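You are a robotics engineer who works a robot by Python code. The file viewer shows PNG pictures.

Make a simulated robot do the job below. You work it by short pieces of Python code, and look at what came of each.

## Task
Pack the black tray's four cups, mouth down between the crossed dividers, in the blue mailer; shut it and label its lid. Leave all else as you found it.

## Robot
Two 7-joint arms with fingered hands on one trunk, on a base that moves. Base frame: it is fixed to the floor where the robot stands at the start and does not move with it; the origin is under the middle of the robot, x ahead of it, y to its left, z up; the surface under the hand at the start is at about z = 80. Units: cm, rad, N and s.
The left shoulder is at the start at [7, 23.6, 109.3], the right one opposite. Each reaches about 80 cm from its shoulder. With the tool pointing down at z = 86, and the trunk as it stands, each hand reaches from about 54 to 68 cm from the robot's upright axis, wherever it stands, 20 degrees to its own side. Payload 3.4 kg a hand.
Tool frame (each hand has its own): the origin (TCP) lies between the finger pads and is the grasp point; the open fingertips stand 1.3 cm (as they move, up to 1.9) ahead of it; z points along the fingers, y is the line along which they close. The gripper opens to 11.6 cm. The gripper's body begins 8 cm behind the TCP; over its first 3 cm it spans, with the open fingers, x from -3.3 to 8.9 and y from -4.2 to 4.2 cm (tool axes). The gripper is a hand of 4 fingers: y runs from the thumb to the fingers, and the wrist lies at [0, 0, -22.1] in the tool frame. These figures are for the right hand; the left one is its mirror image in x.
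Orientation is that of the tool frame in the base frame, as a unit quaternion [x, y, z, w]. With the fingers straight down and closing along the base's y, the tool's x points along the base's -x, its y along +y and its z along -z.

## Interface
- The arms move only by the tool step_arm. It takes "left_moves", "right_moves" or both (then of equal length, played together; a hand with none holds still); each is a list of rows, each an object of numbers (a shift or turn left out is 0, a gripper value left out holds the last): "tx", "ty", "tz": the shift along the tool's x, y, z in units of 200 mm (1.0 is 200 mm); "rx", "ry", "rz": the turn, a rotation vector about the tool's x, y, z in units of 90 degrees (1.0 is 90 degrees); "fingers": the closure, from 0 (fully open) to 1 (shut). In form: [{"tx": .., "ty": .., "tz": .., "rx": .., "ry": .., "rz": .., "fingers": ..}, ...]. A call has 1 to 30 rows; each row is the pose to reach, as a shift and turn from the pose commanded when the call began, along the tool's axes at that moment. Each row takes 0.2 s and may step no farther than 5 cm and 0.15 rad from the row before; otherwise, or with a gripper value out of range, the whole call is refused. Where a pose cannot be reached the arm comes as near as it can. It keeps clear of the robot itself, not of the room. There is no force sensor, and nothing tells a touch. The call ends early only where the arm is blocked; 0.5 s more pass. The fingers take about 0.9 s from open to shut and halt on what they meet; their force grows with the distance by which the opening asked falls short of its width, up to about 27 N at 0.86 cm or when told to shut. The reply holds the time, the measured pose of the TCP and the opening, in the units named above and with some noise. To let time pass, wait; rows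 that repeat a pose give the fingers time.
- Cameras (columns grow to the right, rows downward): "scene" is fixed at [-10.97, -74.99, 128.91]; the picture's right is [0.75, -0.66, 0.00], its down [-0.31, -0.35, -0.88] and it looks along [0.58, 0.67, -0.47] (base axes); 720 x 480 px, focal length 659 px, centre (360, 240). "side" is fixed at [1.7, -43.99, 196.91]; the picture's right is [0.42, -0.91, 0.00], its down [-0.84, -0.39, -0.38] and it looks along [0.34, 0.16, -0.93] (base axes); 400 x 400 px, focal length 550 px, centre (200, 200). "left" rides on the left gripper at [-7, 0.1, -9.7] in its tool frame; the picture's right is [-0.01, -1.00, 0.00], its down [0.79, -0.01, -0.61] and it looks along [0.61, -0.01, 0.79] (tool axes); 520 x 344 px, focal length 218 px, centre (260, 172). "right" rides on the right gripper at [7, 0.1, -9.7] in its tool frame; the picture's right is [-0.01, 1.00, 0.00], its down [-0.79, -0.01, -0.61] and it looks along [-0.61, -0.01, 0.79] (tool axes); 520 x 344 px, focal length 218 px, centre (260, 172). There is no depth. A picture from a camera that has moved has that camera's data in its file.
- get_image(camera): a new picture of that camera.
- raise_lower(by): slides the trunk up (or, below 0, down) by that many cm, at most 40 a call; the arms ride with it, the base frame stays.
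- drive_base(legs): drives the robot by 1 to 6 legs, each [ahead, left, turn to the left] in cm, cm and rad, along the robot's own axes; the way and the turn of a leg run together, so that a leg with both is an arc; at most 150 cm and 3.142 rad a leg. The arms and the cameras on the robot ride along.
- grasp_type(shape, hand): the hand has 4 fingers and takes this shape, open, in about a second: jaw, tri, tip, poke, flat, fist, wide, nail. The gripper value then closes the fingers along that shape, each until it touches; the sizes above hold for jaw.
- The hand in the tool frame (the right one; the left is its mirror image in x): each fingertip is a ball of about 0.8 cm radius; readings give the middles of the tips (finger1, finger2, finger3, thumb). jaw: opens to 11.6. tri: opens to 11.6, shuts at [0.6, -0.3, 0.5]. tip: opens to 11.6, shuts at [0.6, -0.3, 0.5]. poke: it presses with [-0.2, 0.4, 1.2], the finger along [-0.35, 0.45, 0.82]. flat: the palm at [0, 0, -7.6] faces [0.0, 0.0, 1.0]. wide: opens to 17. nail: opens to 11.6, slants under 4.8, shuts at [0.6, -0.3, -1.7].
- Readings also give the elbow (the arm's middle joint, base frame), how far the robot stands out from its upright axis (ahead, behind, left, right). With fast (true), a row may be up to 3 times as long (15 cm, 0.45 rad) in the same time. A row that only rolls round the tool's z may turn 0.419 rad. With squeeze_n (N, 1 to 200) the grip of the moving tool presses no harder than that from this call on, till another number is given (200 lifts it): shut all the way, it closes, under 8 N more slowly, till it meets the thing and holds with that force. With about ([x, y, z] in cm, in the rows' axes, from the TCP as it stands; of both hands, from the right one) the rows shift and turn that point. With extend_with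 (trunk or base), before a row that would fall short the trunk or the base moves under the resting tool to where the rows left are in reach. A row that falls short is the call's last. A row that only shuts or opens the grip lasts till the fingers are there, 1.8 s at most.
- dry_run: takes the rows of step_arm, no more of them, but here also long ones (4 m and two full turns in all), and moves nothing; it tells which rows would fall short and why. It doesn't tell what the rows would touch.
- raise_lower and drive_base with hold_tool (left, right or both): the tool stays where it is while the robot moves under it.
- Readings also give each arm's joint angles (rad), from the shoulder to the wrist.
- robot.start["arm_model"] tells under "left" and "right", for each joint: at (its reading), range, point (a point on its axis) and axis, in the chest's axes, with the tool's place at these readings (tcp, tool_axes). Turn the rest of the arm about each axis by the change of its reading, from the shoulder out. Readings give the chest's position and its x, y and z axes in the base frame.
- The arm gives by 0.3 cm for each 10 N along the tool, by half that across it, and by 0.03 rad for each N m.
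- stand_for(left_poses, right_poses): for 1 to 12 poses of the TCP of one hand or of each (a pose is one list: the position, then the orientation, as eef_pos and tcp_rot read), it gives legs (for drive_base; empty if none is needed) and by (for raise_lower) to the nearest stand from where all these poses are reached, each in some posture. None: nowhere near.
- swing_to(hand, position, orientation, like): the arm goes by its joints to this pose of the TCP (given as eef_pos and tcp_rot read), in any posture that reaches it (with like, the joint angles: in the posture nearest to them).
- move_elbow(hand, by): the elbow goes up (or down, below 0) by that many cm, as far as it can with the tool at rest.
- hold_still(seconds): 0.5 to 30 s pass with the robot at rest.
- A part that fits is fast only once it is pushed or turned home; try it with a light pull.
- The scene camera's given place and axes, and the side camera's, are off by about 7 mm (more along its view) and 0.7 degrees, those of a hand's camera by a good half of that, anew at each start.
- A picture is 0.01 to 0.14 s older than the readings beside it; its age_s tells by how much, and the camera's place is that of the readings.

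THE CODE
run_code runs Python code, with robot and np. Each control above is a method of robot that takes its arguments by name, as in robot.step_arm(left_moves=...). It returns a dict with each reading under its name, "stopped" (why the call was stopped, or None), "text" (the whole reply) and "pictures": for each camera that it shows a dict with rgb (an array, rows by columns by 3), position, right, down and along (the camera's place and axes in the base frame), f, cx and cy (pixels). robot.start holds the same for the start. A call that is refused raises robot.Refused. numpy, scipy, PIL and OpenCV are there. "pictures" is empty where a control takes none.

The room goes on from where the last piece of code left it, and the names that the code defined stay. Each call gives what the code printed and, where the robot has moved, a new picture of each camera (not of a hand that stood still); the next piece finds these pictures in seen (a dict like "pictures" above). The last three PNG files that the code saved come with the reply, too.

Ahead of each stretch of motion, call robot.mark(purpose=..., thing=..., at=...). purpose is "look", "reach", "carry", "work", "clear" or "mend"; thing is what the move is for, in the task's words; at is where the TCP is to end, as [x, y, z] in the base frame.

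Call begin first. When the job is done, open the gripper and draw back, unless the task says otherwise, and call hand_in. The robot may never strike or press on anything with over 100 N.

Request:
begin()

```text
The code runs in /workdir/runs/start0.
time_s: 0.0
left_eef_pos: [45.44, -8.08, 100.59]
left_tcp_rot: [0.0, 1.0, 0.001, 0.0]
left_opening: 11.6
left_shape: jaw
left_fingertips: [[-1.88, 6.6, 0.48], [1.91, 6.59, 0.53], [1.94, -6.68, 0.51], [-1.96, -6.65, 0.52]]
left_joint angles: [1.756, -0.063, -1.356, 1.168, -1.478, 1.826, -0.307]
left_elbow: [33.54, 19.01, 114.79]
right_eef_pos: [30.27, -36.62, 97.08]
right_tcp_rot: [0.001, 1.0, 0.001, -0.001]
right_opening: 11.61
right_shape: jaw
right_fingertips: [[1.89, 6.63, 0.53], [-1.9, 6.63, 0.45], [-1.87, -6.59, 0.49], [1.89, -6.59, 0.52]]
right_joint angles: [0.614, 2.087, -0.41, 2.328, 2.053, -1.47, -1.098]
right_elbow: [1.96, -47.93, 120.94]
trunk travel left (down, up): [-60.0, 34.0]
robot x, y, heading: [-0.01, -0.22, -0.005]
stands out: [54.9, 26.3, 29.0, 55.7]
chest position: [0.24, -0.06, 109.44]
chest axes: [[1.0, 0.0, -0.0021], [0.0, 1.0, 0.0017], [0.0021, -0.0017, 1.0]]
at 0 s; pictures: scene, right, left, side
```

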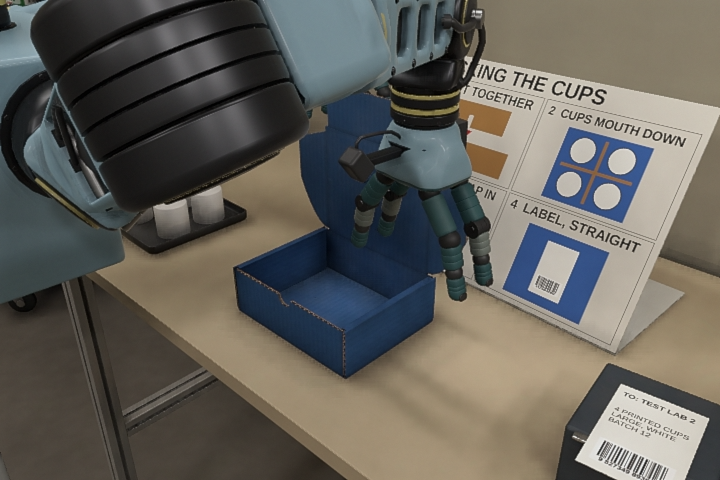

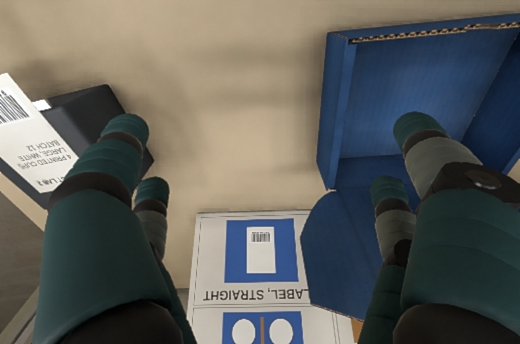

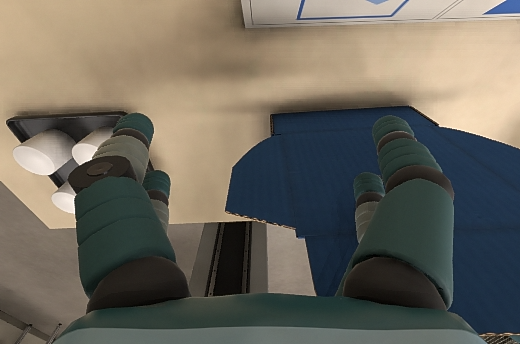

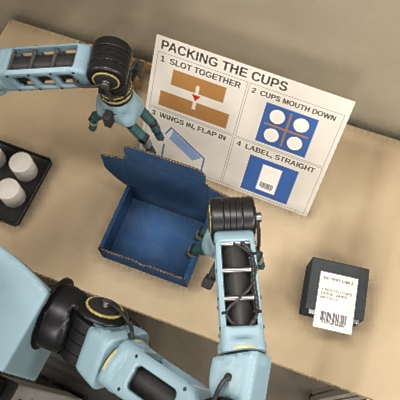

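```python
from PIL import Image
import cv2, json
P=robot.start['pictures']
for k,v in P.items():
    print(k,{a:(b if a!='rgb' else b.shape) for a,b in v.items()})
print(robot.start.keys())
print(robot.start['arm_model'])
def up(img,name,box=None,s=3):
    im=Image.fromarray(img)
    if box: im=im.crop(box)
    im=im.resize((int(im.width*s),int(im.height*s)),Image.LANCZOS); im.save(name)
up(P['side']['rgb'],'a.png',s=3)
up(P['scene']['rgb'],'b.png',s=2)
up(P['left']['rgb'],'c.png',s=2.5)
```

```text
scene {'position': array([-10.97, -74.99, 128.91]), 'right': array([ 0.7526, -0.6585,  0.    ]), 'down': array([-0.3075, -0.3515, -0.8842]), 'along': array([ 0.5822,  0.6655, -0.467 ]), 'f': 659.4, 'cx': 360.0, 'cy': 240.0, 'age_s': 0.038, 'rgb': (480, 720, 3)}
right {'position': array([ 23.3 , -36.44, 106.83]), 'right': array([1.02e-02, 1.00e+00, 8.00e-04]), 'down': array([ 0.7958, -0.0086,  0.6057]), 'along': array([ 0.6055, -0.0055, -0.7958]), 'f': 217.7, 'cx': 260.0, 'cy': 172.0, 'age_s': 0.05, 'rgb': (344, 520, 3)}
left {'position': array([ 52.4 ,  -8.13, 110.4 ]), 'right': array([ 0.009 , -1.    , -0.0011]), 'down': array([-0.7944, -0.0078,  0.6073]), 'along': array([-0.6072, -0.0046, -0.7945]), 'f': 217.7, 'cx': 260.0, 'cy': 172.0, 'age_s': 0.043, 'rgb': (344, 520, 3)}
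side {'position': array([  1.7 , -43.99, 196.91]), 'right': array([ 0.4195, -0.9078,  0.    ]), 'down': array([-0.8398, -0.3881, -0.3796]), 'along': array([ 0.3446,  0.1592, -0.9251]), 'f': 549.5, 'cx': 200.0, 'cy': 200.0, 'age_s': 0.037, 'rgb': (400, 400, 3)}
dict_keys(['stopped', 'text', 'time_s', 'left_eef_pos', 'left_tcp_rot', 'left_opening', 'left_shape', 'left_fingertips', 'left_joint angles', 'left_elbow', 'right_eef_pos', 'right_tcp_rot', 'right_opening', 'right_shape', 'right_fingertips', 'right_joint angles', 'right_elbow', 'trunk travel left (down, up)', 'robot x, y, heading', 'stands out', 'chest position', 'chest axes', 'pictures', 'arm_model'])
{'left': {'at': [1.75545, -0.06318, -1.35664, 1.16815, -1.47777, 1.82579, -0.30753], 'range': [[-1.15192, 2.96706], [-0.40143, 2.56563], [-2.56563, 2.56563], [0.03491, 2.51327], [-2.86234, 2.86234], [-2.00713, 2.00713], [-3.00197, 3.00197]], 'point': [[6.77, 17.11, -0.01], [6.77, 23.8, -0.02], [14.82, 23.28, 1.5], [33.31, 19.28, 5.62], [38.84, 11.26, 8.37], [44.87, -7.76, 13.65], [44.9, -7.77, 8.15]], 'axis': [[0.0, -1.0, 0.0017], [-0.1856, 0.0017, 0.9826], [-0.9807, 0.0629, -0.1853], [0.1682, -0.2137, -0.9623], [-0.2922, 0.9215, -0.2557], [0.953, 0.3029, 0.0028], [-0.0038, 0.0025, 1.0]], 'slides': [False, False, False, False, False, False, False], 'tcp': [44.96, -7.81, -8.49], 'tool_axes': [[-1.0, -0.0003, -0.0037], [-0.0003, 1.0, -0.0025], [0.0038, -0.0025, -1.0]]}, 'right': {'at': [0.61383, 2.08811, -0.41068, 2.32827, 2.05233, -1.46974, -1.09711], 'range': [[-1.15192, 2.96706], [-0.40143, 2.56563], [-2.56563, 2.56563], [0.03491, 2.51327], [-2.86234, 2.86234], [-2.00713, 2.00713], [-3.00197, 3.00197]], 'point': [[6.77, -16.73, 0.05], [6.77, -23.42, 0.06], [4.43, -30.55, 3.39], [1.68, -47.74, 11.85], [11.56, -45.53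, 12.22], [29.83, -36.17, 10.18], [29.85, -36.18, 4.68]], 'axis': [[0.0, -1.0, 0.0017], [-0.8163, -0.001, -0.5777], [-0.2857, -0.8684, 0.4052], [-0.1345, 0.455, 0.8803], [0.8857, 0.4536, -0.0991], [0.4562, -0.8899, 0.0035], [0.0031, -0.0023, -1.0]], 'slides': [False, False, False, False, False, False, False], 'tcp': [29.9, -36.22, -11.97], 'tool_axes': [[-1.0, -0.0001, -0.0031], [0.0, 1.0, -0.0023], [0.0031, -0.0023, -1.0]]}}
at 0 s; pictures: a.png, b.png, c.png
```

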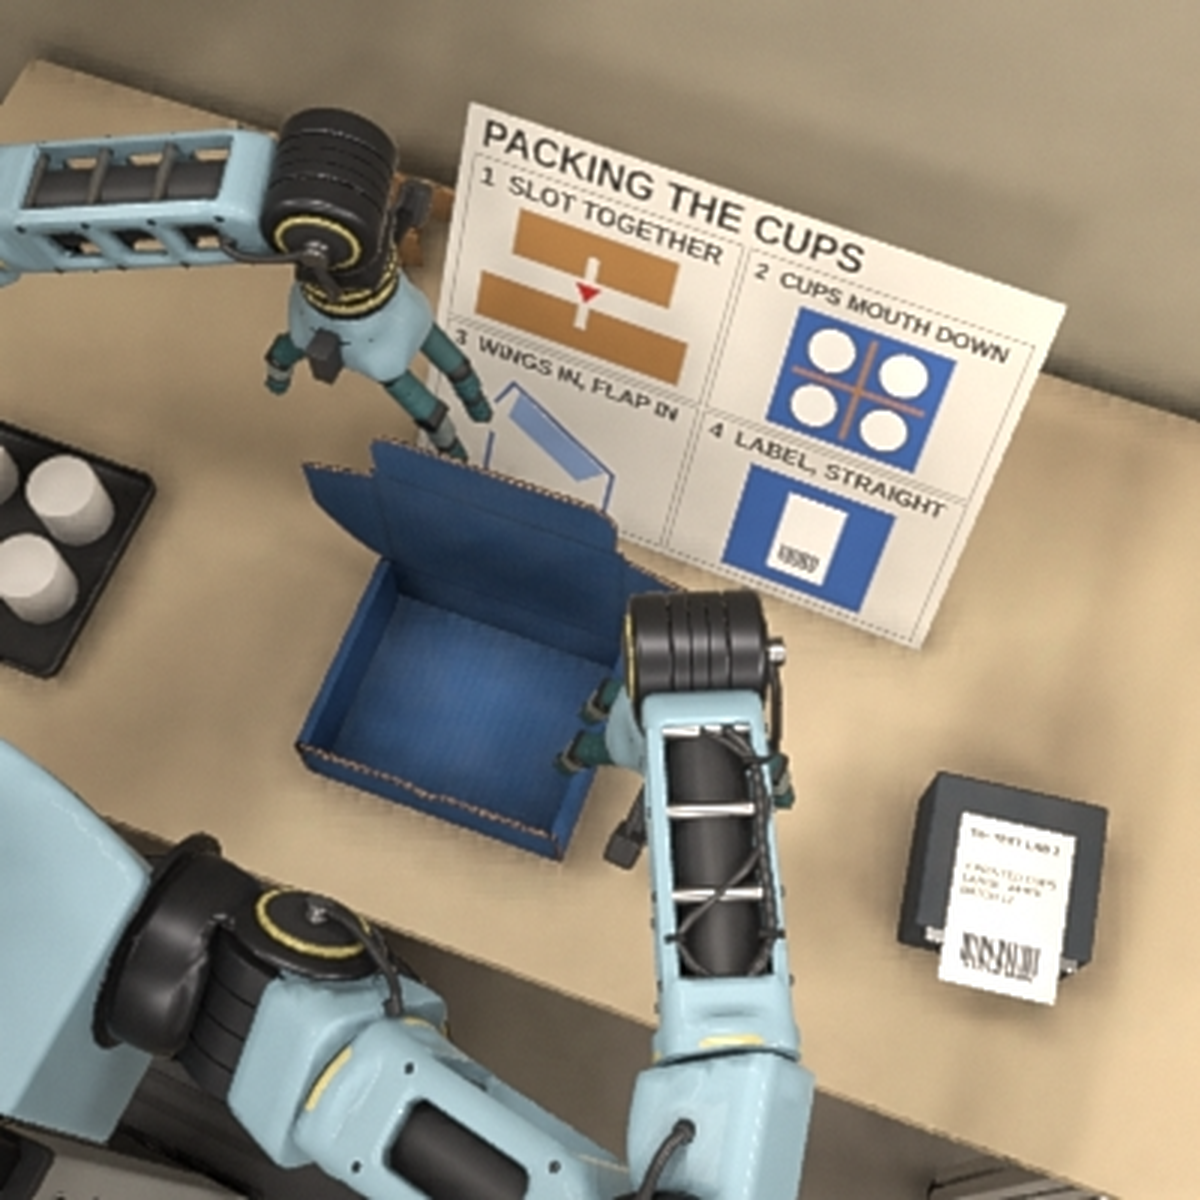

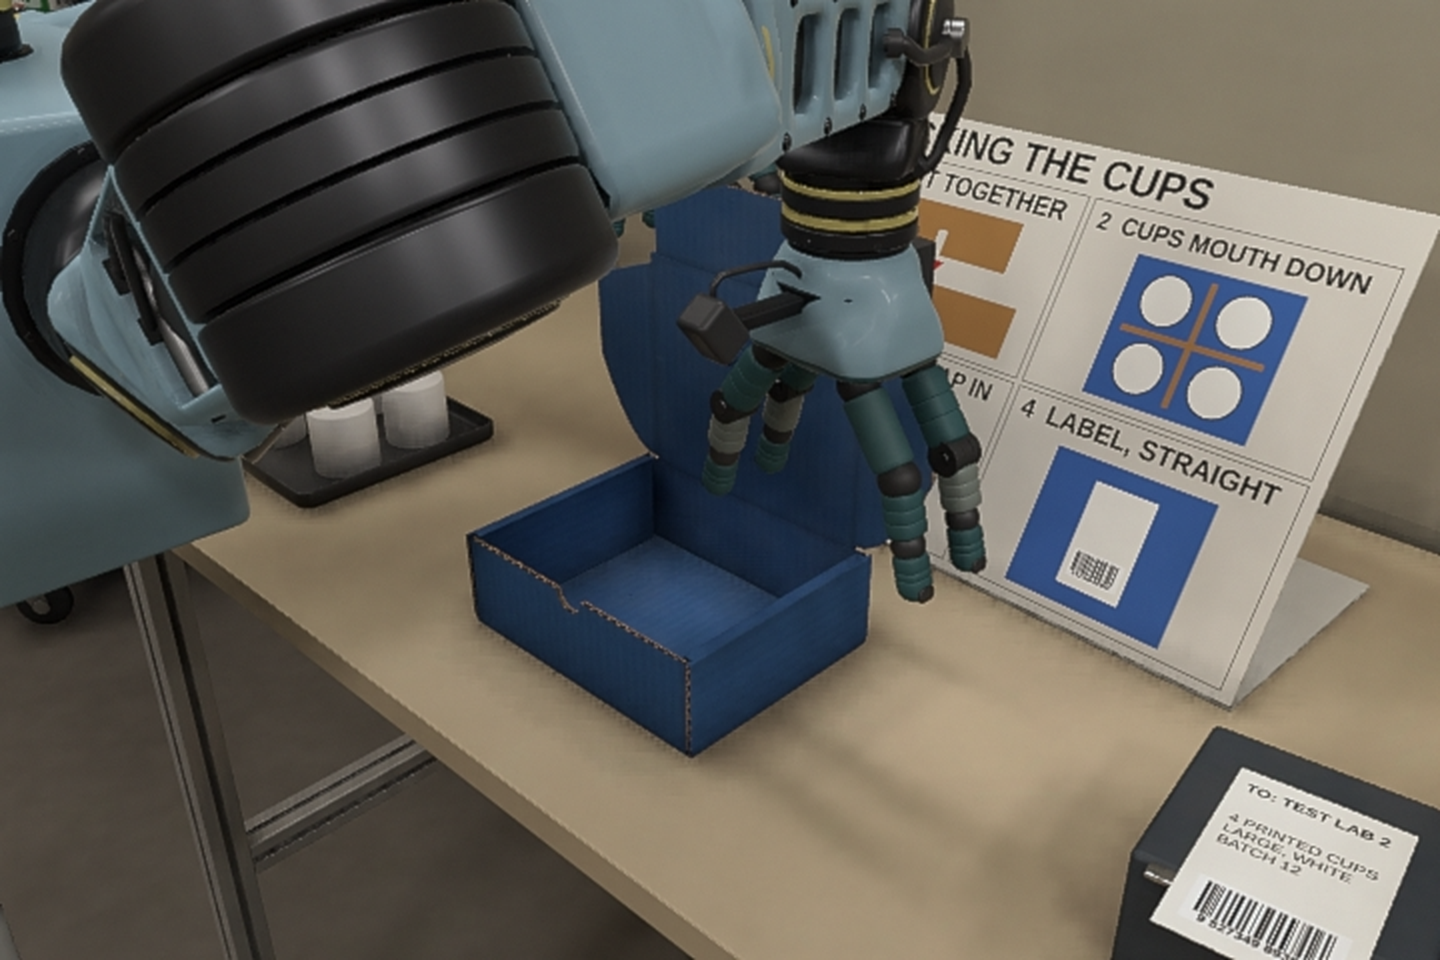

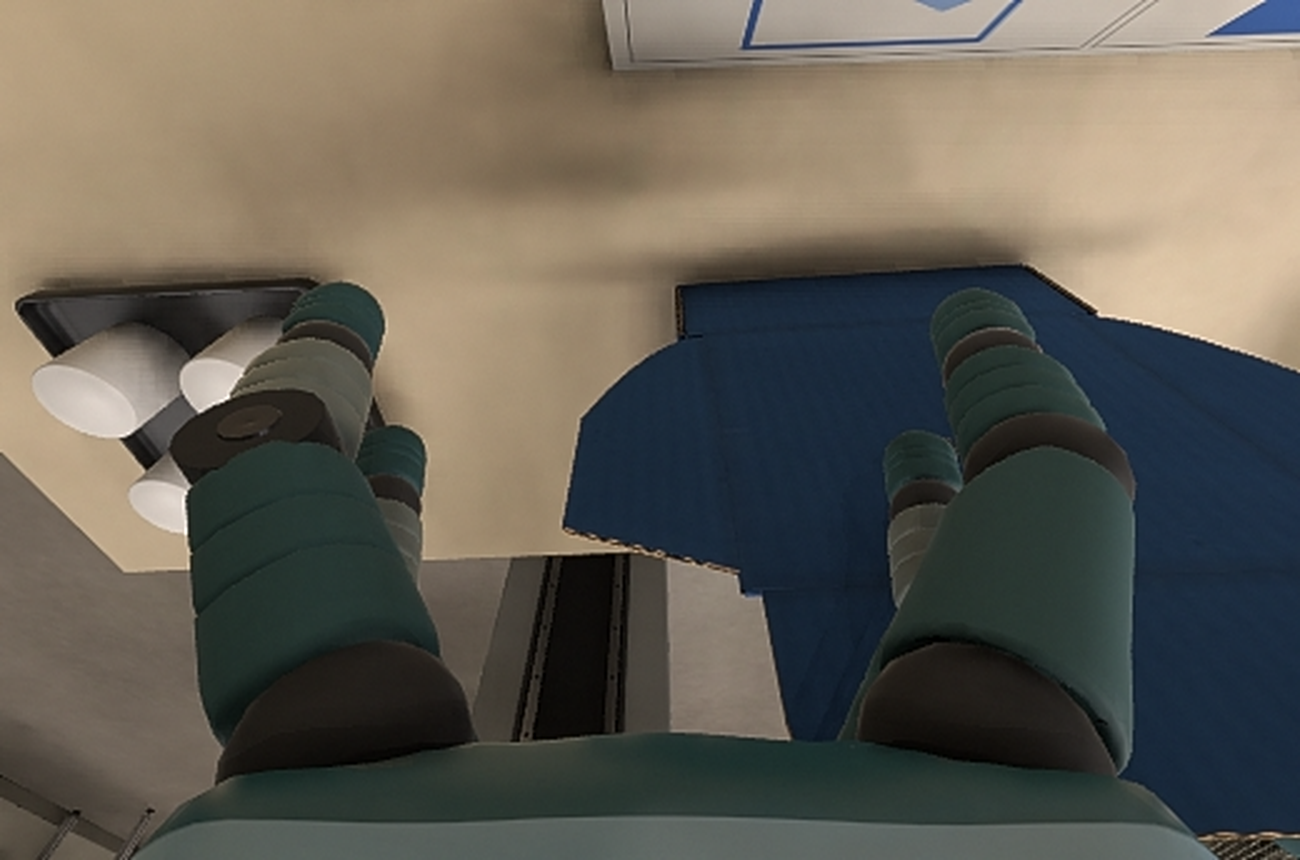

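```python
from scipy.spatial.transform import Rotation as Rot
def ray(c,u,v):
    d=np.array(c['along'])+np.array(c['right'])*(u-c['cx'])/c['f']+np.array(c['down'])*(v-c['cy'])/c['f']
    return np.array(c['position'],float),d/np.linalg.norm(d)
def onz(c,u,v,z):
    o,d=ray(c,u,v); return o+d*(z-o[2])/d[2]
def proj(c,p):
    q=np.array(p,float)-np.array(c['position'])
    z=q@np.array(c['along'])
    return np.array([c['cx']+c['f']*(q@np.array(c['right']))/z, c['cy']+c['f']*(q@np.array(c['down']))/z]).T
def tri(obs):
    A=np.zeros((3,3));b=np.zeros(3)
    for c,u,v in obs:
        o,d=ray(c,u,v);M=np.eye(3)-np.outer(d,d);A+=M;b+=M@o
    p=np.linalg.solve(A,b)
    return p.round(2),[np.round(proj(c,p)-[u,v],1) for c,u,v in obs]
from PIL import ImageDraw
def zoom(img,name,box,s=6,grid=10,pts=None,gamma=1.0):
    if isinstance(img,dict): img=img['rgb']
    a=(255*(img/255.)**gamma).astype(np.uint8)
    im=Image.fromarray(a).crop(box); im=im.resize((int(im.width*s),int(im.height*s)),Image.BICUBIC)
    d=ImageDraw.Draw(im)
    if grid:
        for x in range((box[0]//grid+1)*grid,box[2],grid):
            X=(x+0.5-box[0])*s; d.line([(X,0),(X,8)],fill=(255,255,0)); d.text((X+2,8),str(x),fill=(255,255,0))
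        for y in range((box[1]//grid+1)*grid,box[3],grid):
            Y=(y+0.5-box[1])*s; d.line([(0,Y),(8,Y)],fill=(255,255,0)); d.text((10,Y-5),str(y),fill=(255,255,0))
    if pts is not None:
        for p in pts:
            X=(p[0]-box[0])*s;Y=(p[1]-box[1])*s
            d.ellipse([X-3,Y-3,X+3,Y+3],outline=(255,0,0))
    im.save(name)
zoom(P['side'],'a.png',(80,30,180,130),s=9)
zoom(P['scene'],'b.png',(110,160,260,270),s=8)
zoom(P['side'],'c.png',(0,120,240,300),s=5,gamma=0.7)
```

```text
at 0 s; pictures: a.png, b.png, c.png
```

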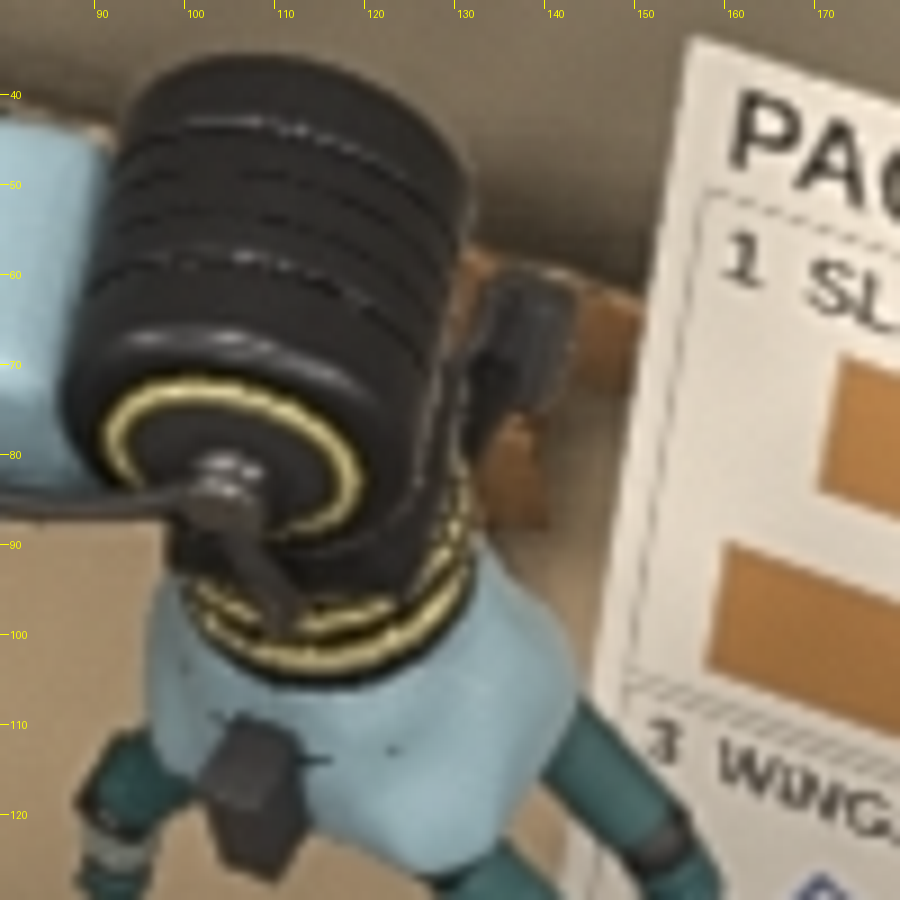

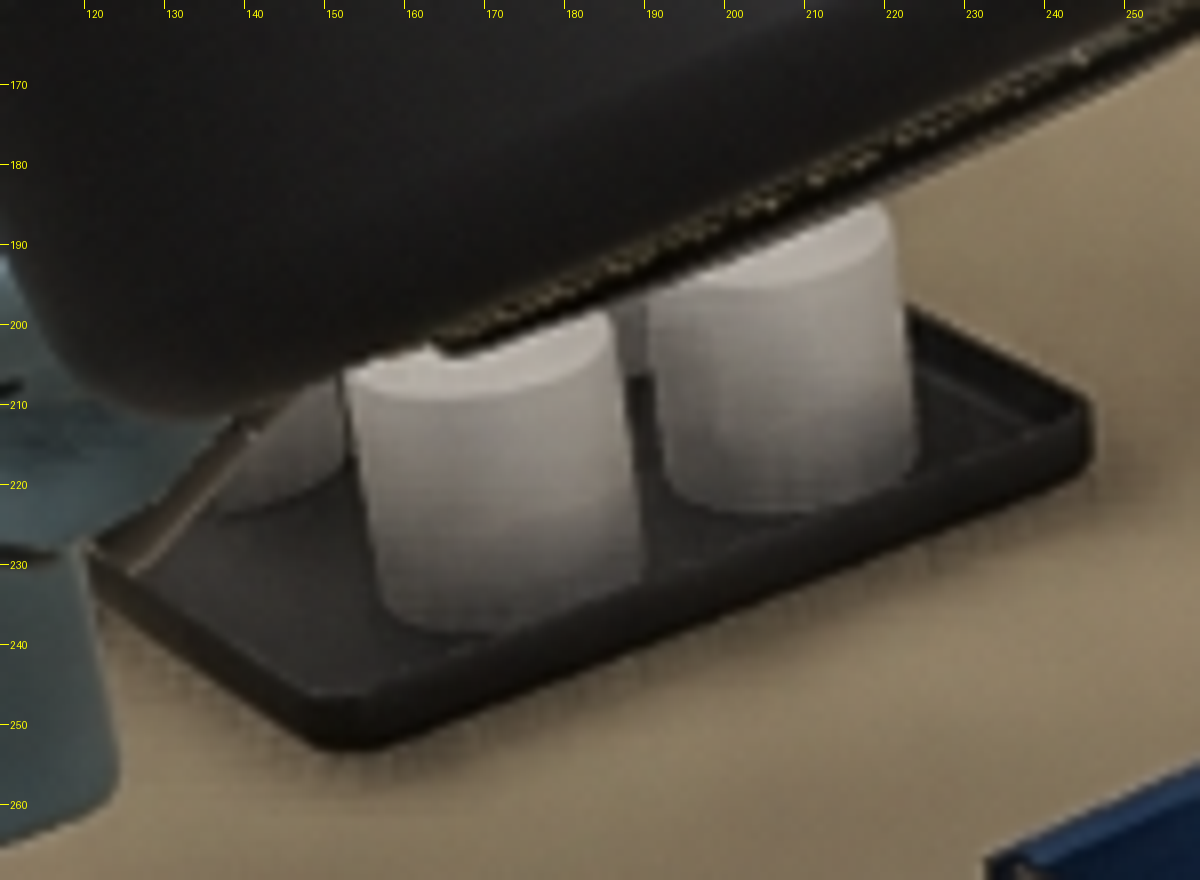

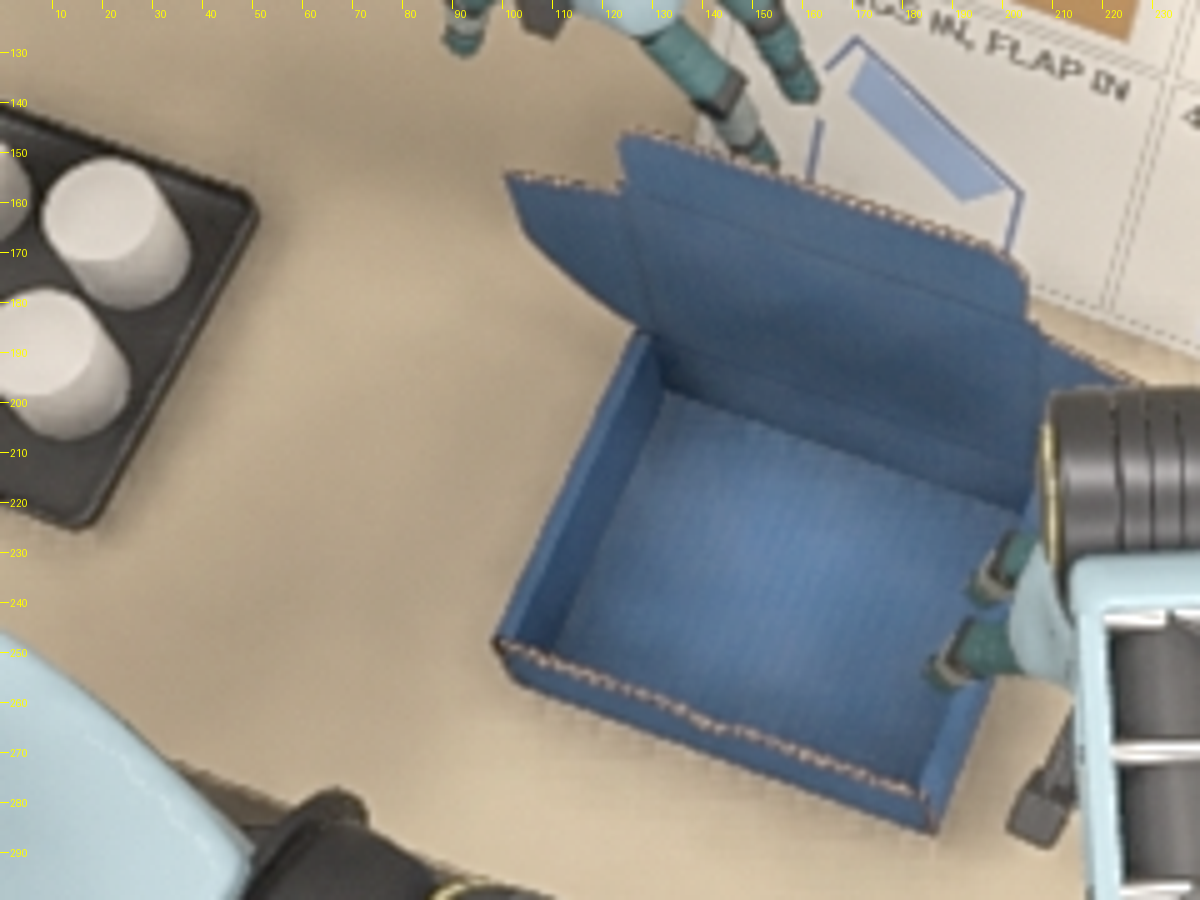

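```python
S,D,L,R=P['scene'],P['side'],P['left'],P['right']
zoom(S,'a.png',(225,210,450,390),s=6,gamma=0.7)
zoom(R,'b.png',(290,0,520,344),s=4,gamma=0.7)
zoom(L,'c.png',(210,90,520,344),s=4,gamma=0.6)
print('front right bottom',tri([(S,346,378),(D,187,286.5)]))
print('front left top',tri([(S,234,267.5),(D,99,248.5)]))
print('front right top',tri([(S,345,331),(D,184.5,279)]))
print('back left top',tri([(S,326,228),(D,129,186)]))
print('back left in bottom',tri([(S,328,267),(D,133,198)]))
print('card BR',tri([(S,616,353),(D,307,216)]))
print('card TR',onz(D,356,102,105))
print('label TL',tri([(S,620,384),(D,320.5,271)]))
print('label TR',tri([(S,709,418),(D,359,277)]))
print('label BL',tri([(S,576,460),(D,313,326)]))
print('disp TL',tri([(S,609,363),(D,313,257)]))
print('tray FR',tri([(S,152,247),(D,16,224)]),tri([(S,246,211),(D,51,161)]))
for u,v in [(20,163),(8,189),(-4,157)]: print('cup',onz(D,u,v,85.5))
for u,v in [(131,58),(150,65),(140,88),(150,73),(12,20)]: print('div',onz(D,u,v,80),onz(D,u,v,85))
```

```text
front right bottom (array([ 25.85, -30.05,  80.71]), [array([-2.8,  0.4]), array([ 1.3, -0.7])])
front left top (array([ 24.01, -10.71,  87.26]), [array([-1.8,  0.2]), array([ 0.8, -0.6])])
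front right top (array([ 25.87, -29.76,  86.95]), [array([-4.1,  0.6]), array([ 1.9, -1.1])])
back left top (array([39.26, -9.9 , 87.41]), [array([-2.3,  0.3]), array([ 1.3, -0.7])])
back left in bottom (array([ 39.11, -10.24,  81.32]), [array([-2.6,  0.3]), array([ 1.4, -0.8])])
card BR (array([ 51.51, -47.93,  81.58]), [array([-4.3,  0.2]), array([ 2.1, -0.5])])
card TR [ 67.4612635  -47.13128451 105.        ]
label TL (array([ 38.57, -54.42,  88.3 ]), [array([-5.4,  0.1]), array([ 2.4, -0.5])])
label TR (array([ 40.64, -61.87,  88.1 ]), [array([-4.6, -0.1]), array([ 1.9, -0.2])])
label BL (array([ 27.61, -56.87,  88.05]), [array([-5.6,  0.1]), array([ 2.2, -0.6])])
disp TL (array([ 40.76, -52.02,  88.18]), [array([-5.3,  0.2]), array([ 2.4, -0.5])])
tray FR (array([22.29, 10.27, 82.24]), [array([-1.6,  0.2]), array([ 0.8, -0.6])]) (array([38.93, 10.88, 82.73]), [array([-2.2,  0.3]), array([ 1.3, -0.8])])
cup [34.36368693 15.79355166 85.5       ]
cup [27.78683537 14.80067101 85.5       ]
cup [33.37610776 21.53093287 85.5       ]
div [73.64689908  8.80759398 80.        ] [70.56987833  6.54954958 85.        ]
div [73.76369441  3.39431582 80.        ] [70.68167856  1.36778619 85.        ]
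div [66.51256308  2.54428454 80.        ] [63.74066319  0.55410899 85.        ]
div [71.58108497  2.29272437 80.        ] [68.59241485  0.31330753 85.        ]
div [71.22082571 43.15950422 80.        ] [68.24756312 39.43229935 85.        ]
at 0 s; pictures: a.png, b.png, c.png
```

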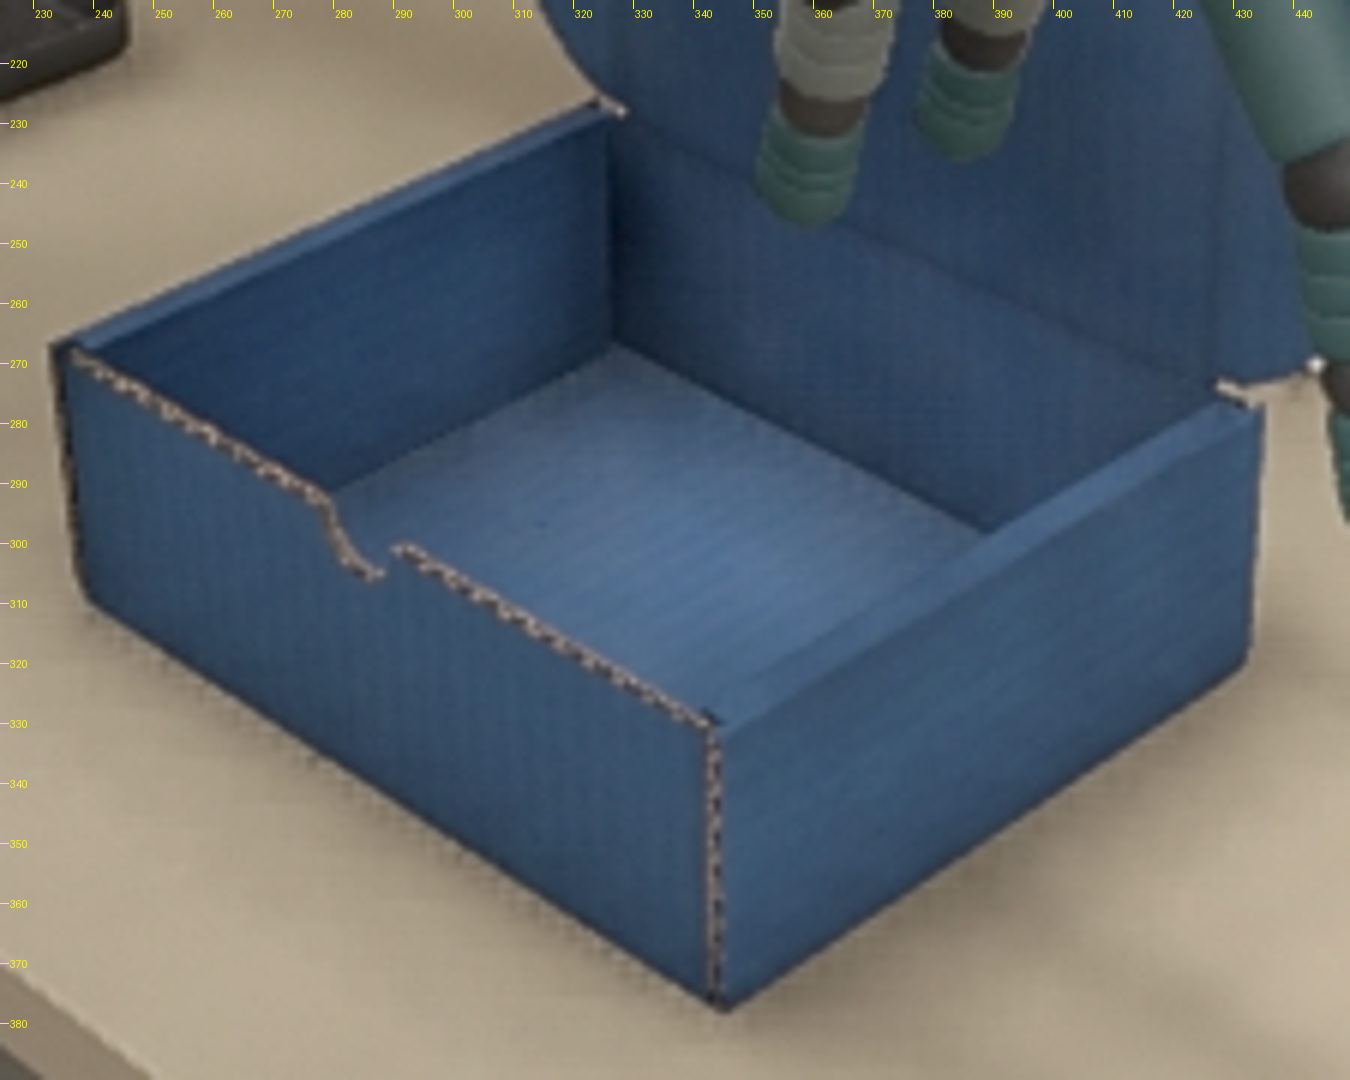

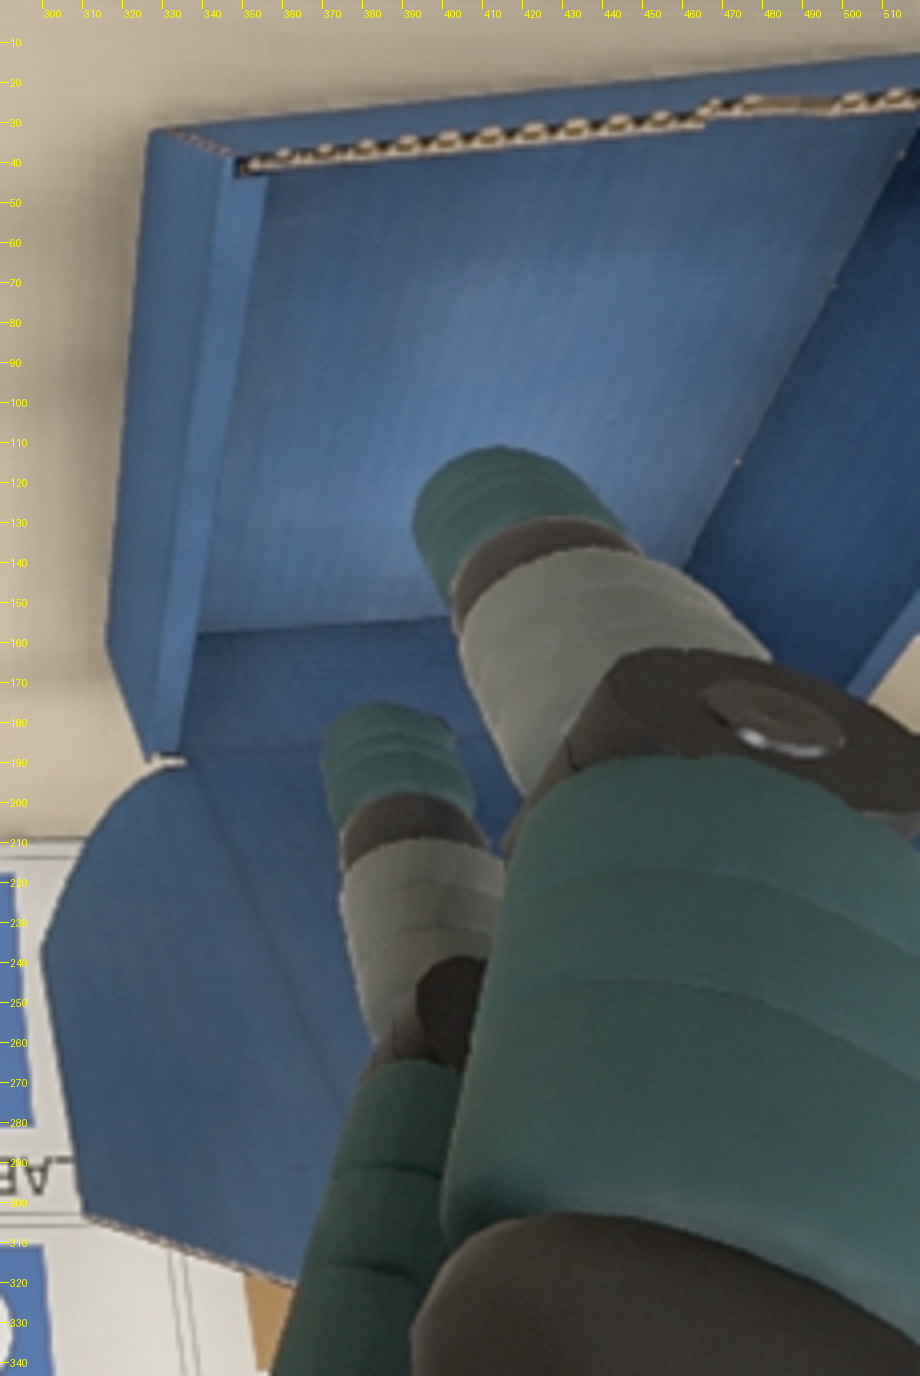

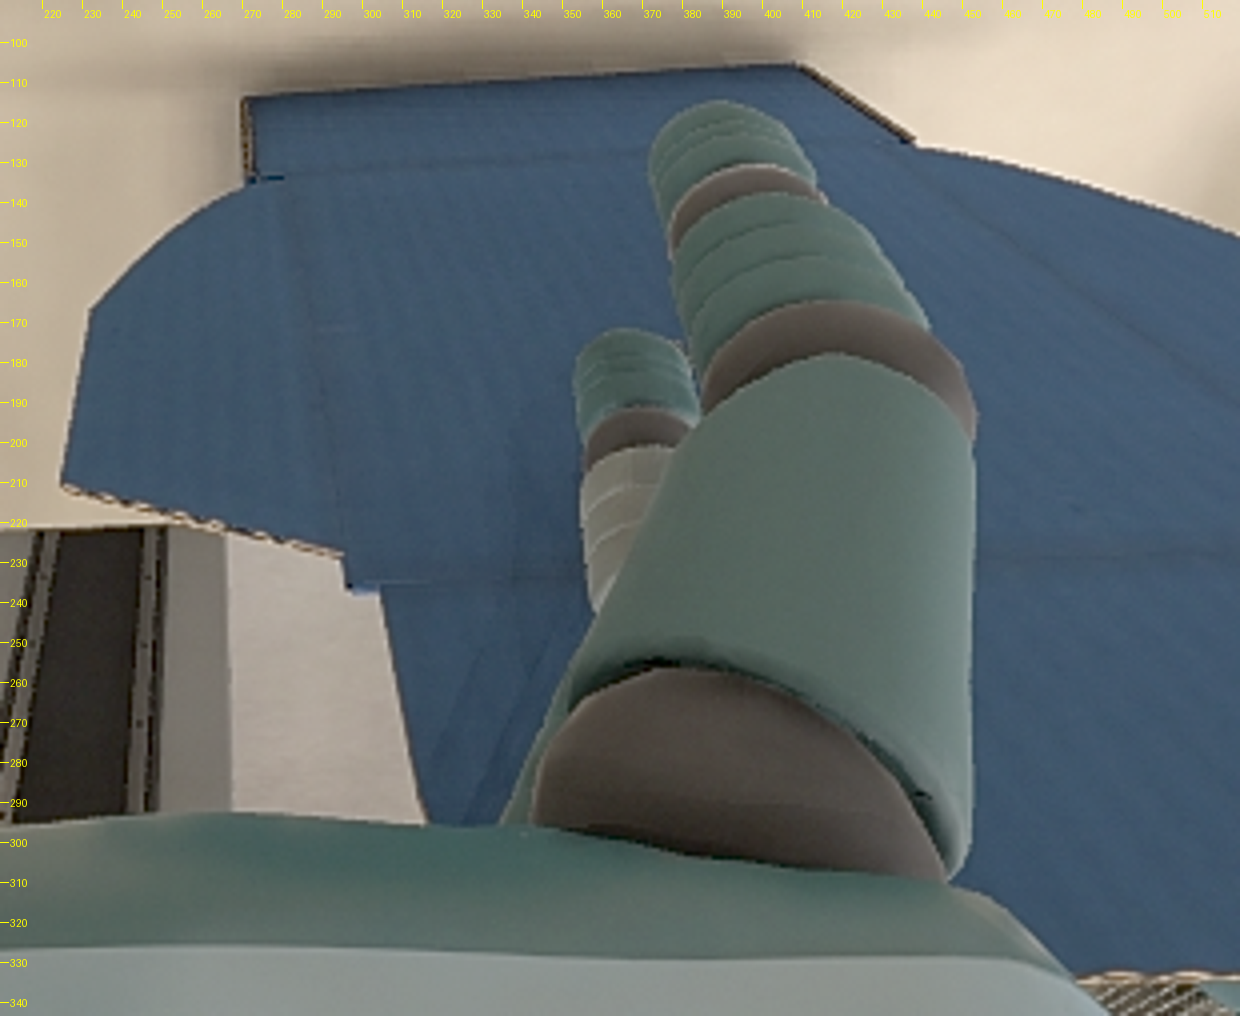

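```python
st=robot.start
def tips(st,h):
    Rm=Rot.from_quat(st[h+'_tcp_rot']).as_matrix()
    return np.array(st[h+'_eef_pos'])+np.array(st[h+'_fingertips'])@Rm.T
for n,c in (('S',S),('D',D)):
    print(n,'Lcam',proj(c,L['position']),'Rcam',proj(c,R['position']))
    print(proj(c,tips(st,'left')).round(1),proj(c,tips(st,'right')).round(1))
print('own',proj(L,tips(st,'left')).round(1),proj(R,tips(st,'right')).round(1))
zoom(S,'a.png',(320,60,510,320),s=5,gamma=0.7,pts=list(proj(S,tips(st,'right')))+[proj(S,L['position']),proj(S,R['position'])])
zoom(D,'b.png',(80,30,290,300),s=5,gamma=0.8,pts=list(proj(D,tips(st,'right')))+list(proj(D,tips(st,'left')))+[proj(D,L['position']),proj(D,R['position'])])
print('card BL',onz(L,245,28,80.3),onz(R,196,212,80.3))
print(robot.dry_run(left_moves=[dict(tx=-0.8,ty=0.8)])['text'])
```

```text
S Lcam [386.84188633  45.02924093] Rcam [364.79266332 186.16614134]
[[328.9 114.6]
 [308.3 120.2]
 [370.3 144. ]
 [392.  137.4]] [[359.9 246.5]
 [386.8 234.8]
 [483.7 284.8]
 [456.7 299.6]]
D Lcam [139.91757245  74.05419624] Rcam [213.18698515 278.40902352]
[[104.6 111.4]
 [ 95.6 126.3]
 [154.5 151. ]
 [163.1 135.2]] [[192.  254. ]
 [200.4 236.6]
 [264.1 265. ]
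 [256.3 282.8]]
own [[130.3 128.2]
 [152.3 183.6]
 [364.7 185.5]
 [386.7 128.4]] [[386.1 128.9]
 [365.7 185.6]
 [152.5 186. ]
 [130.3 130.8]]
card BL [50.32755923 -6.38203452 80.3       ] [ 52.30873108 -48.10448858  80.3       ]
left hand would fall short: row 1 (row 1: the arm is stretched; short by 0.3 cm and 0.0 rad; another posture of the arm reaches the last pose; with extend_with the robot looks for a place from which the rows are in reach)
left fingertips at the last pose, as now bent (base frame): [[63.2, 14.6, 100.2], [59.4, 14.6, 100.2], [59.4, 1.4, 100.2], [63.2, 1.4, 100.2]]
at 0 s; pictures: scene, side, a.png, b.png
```

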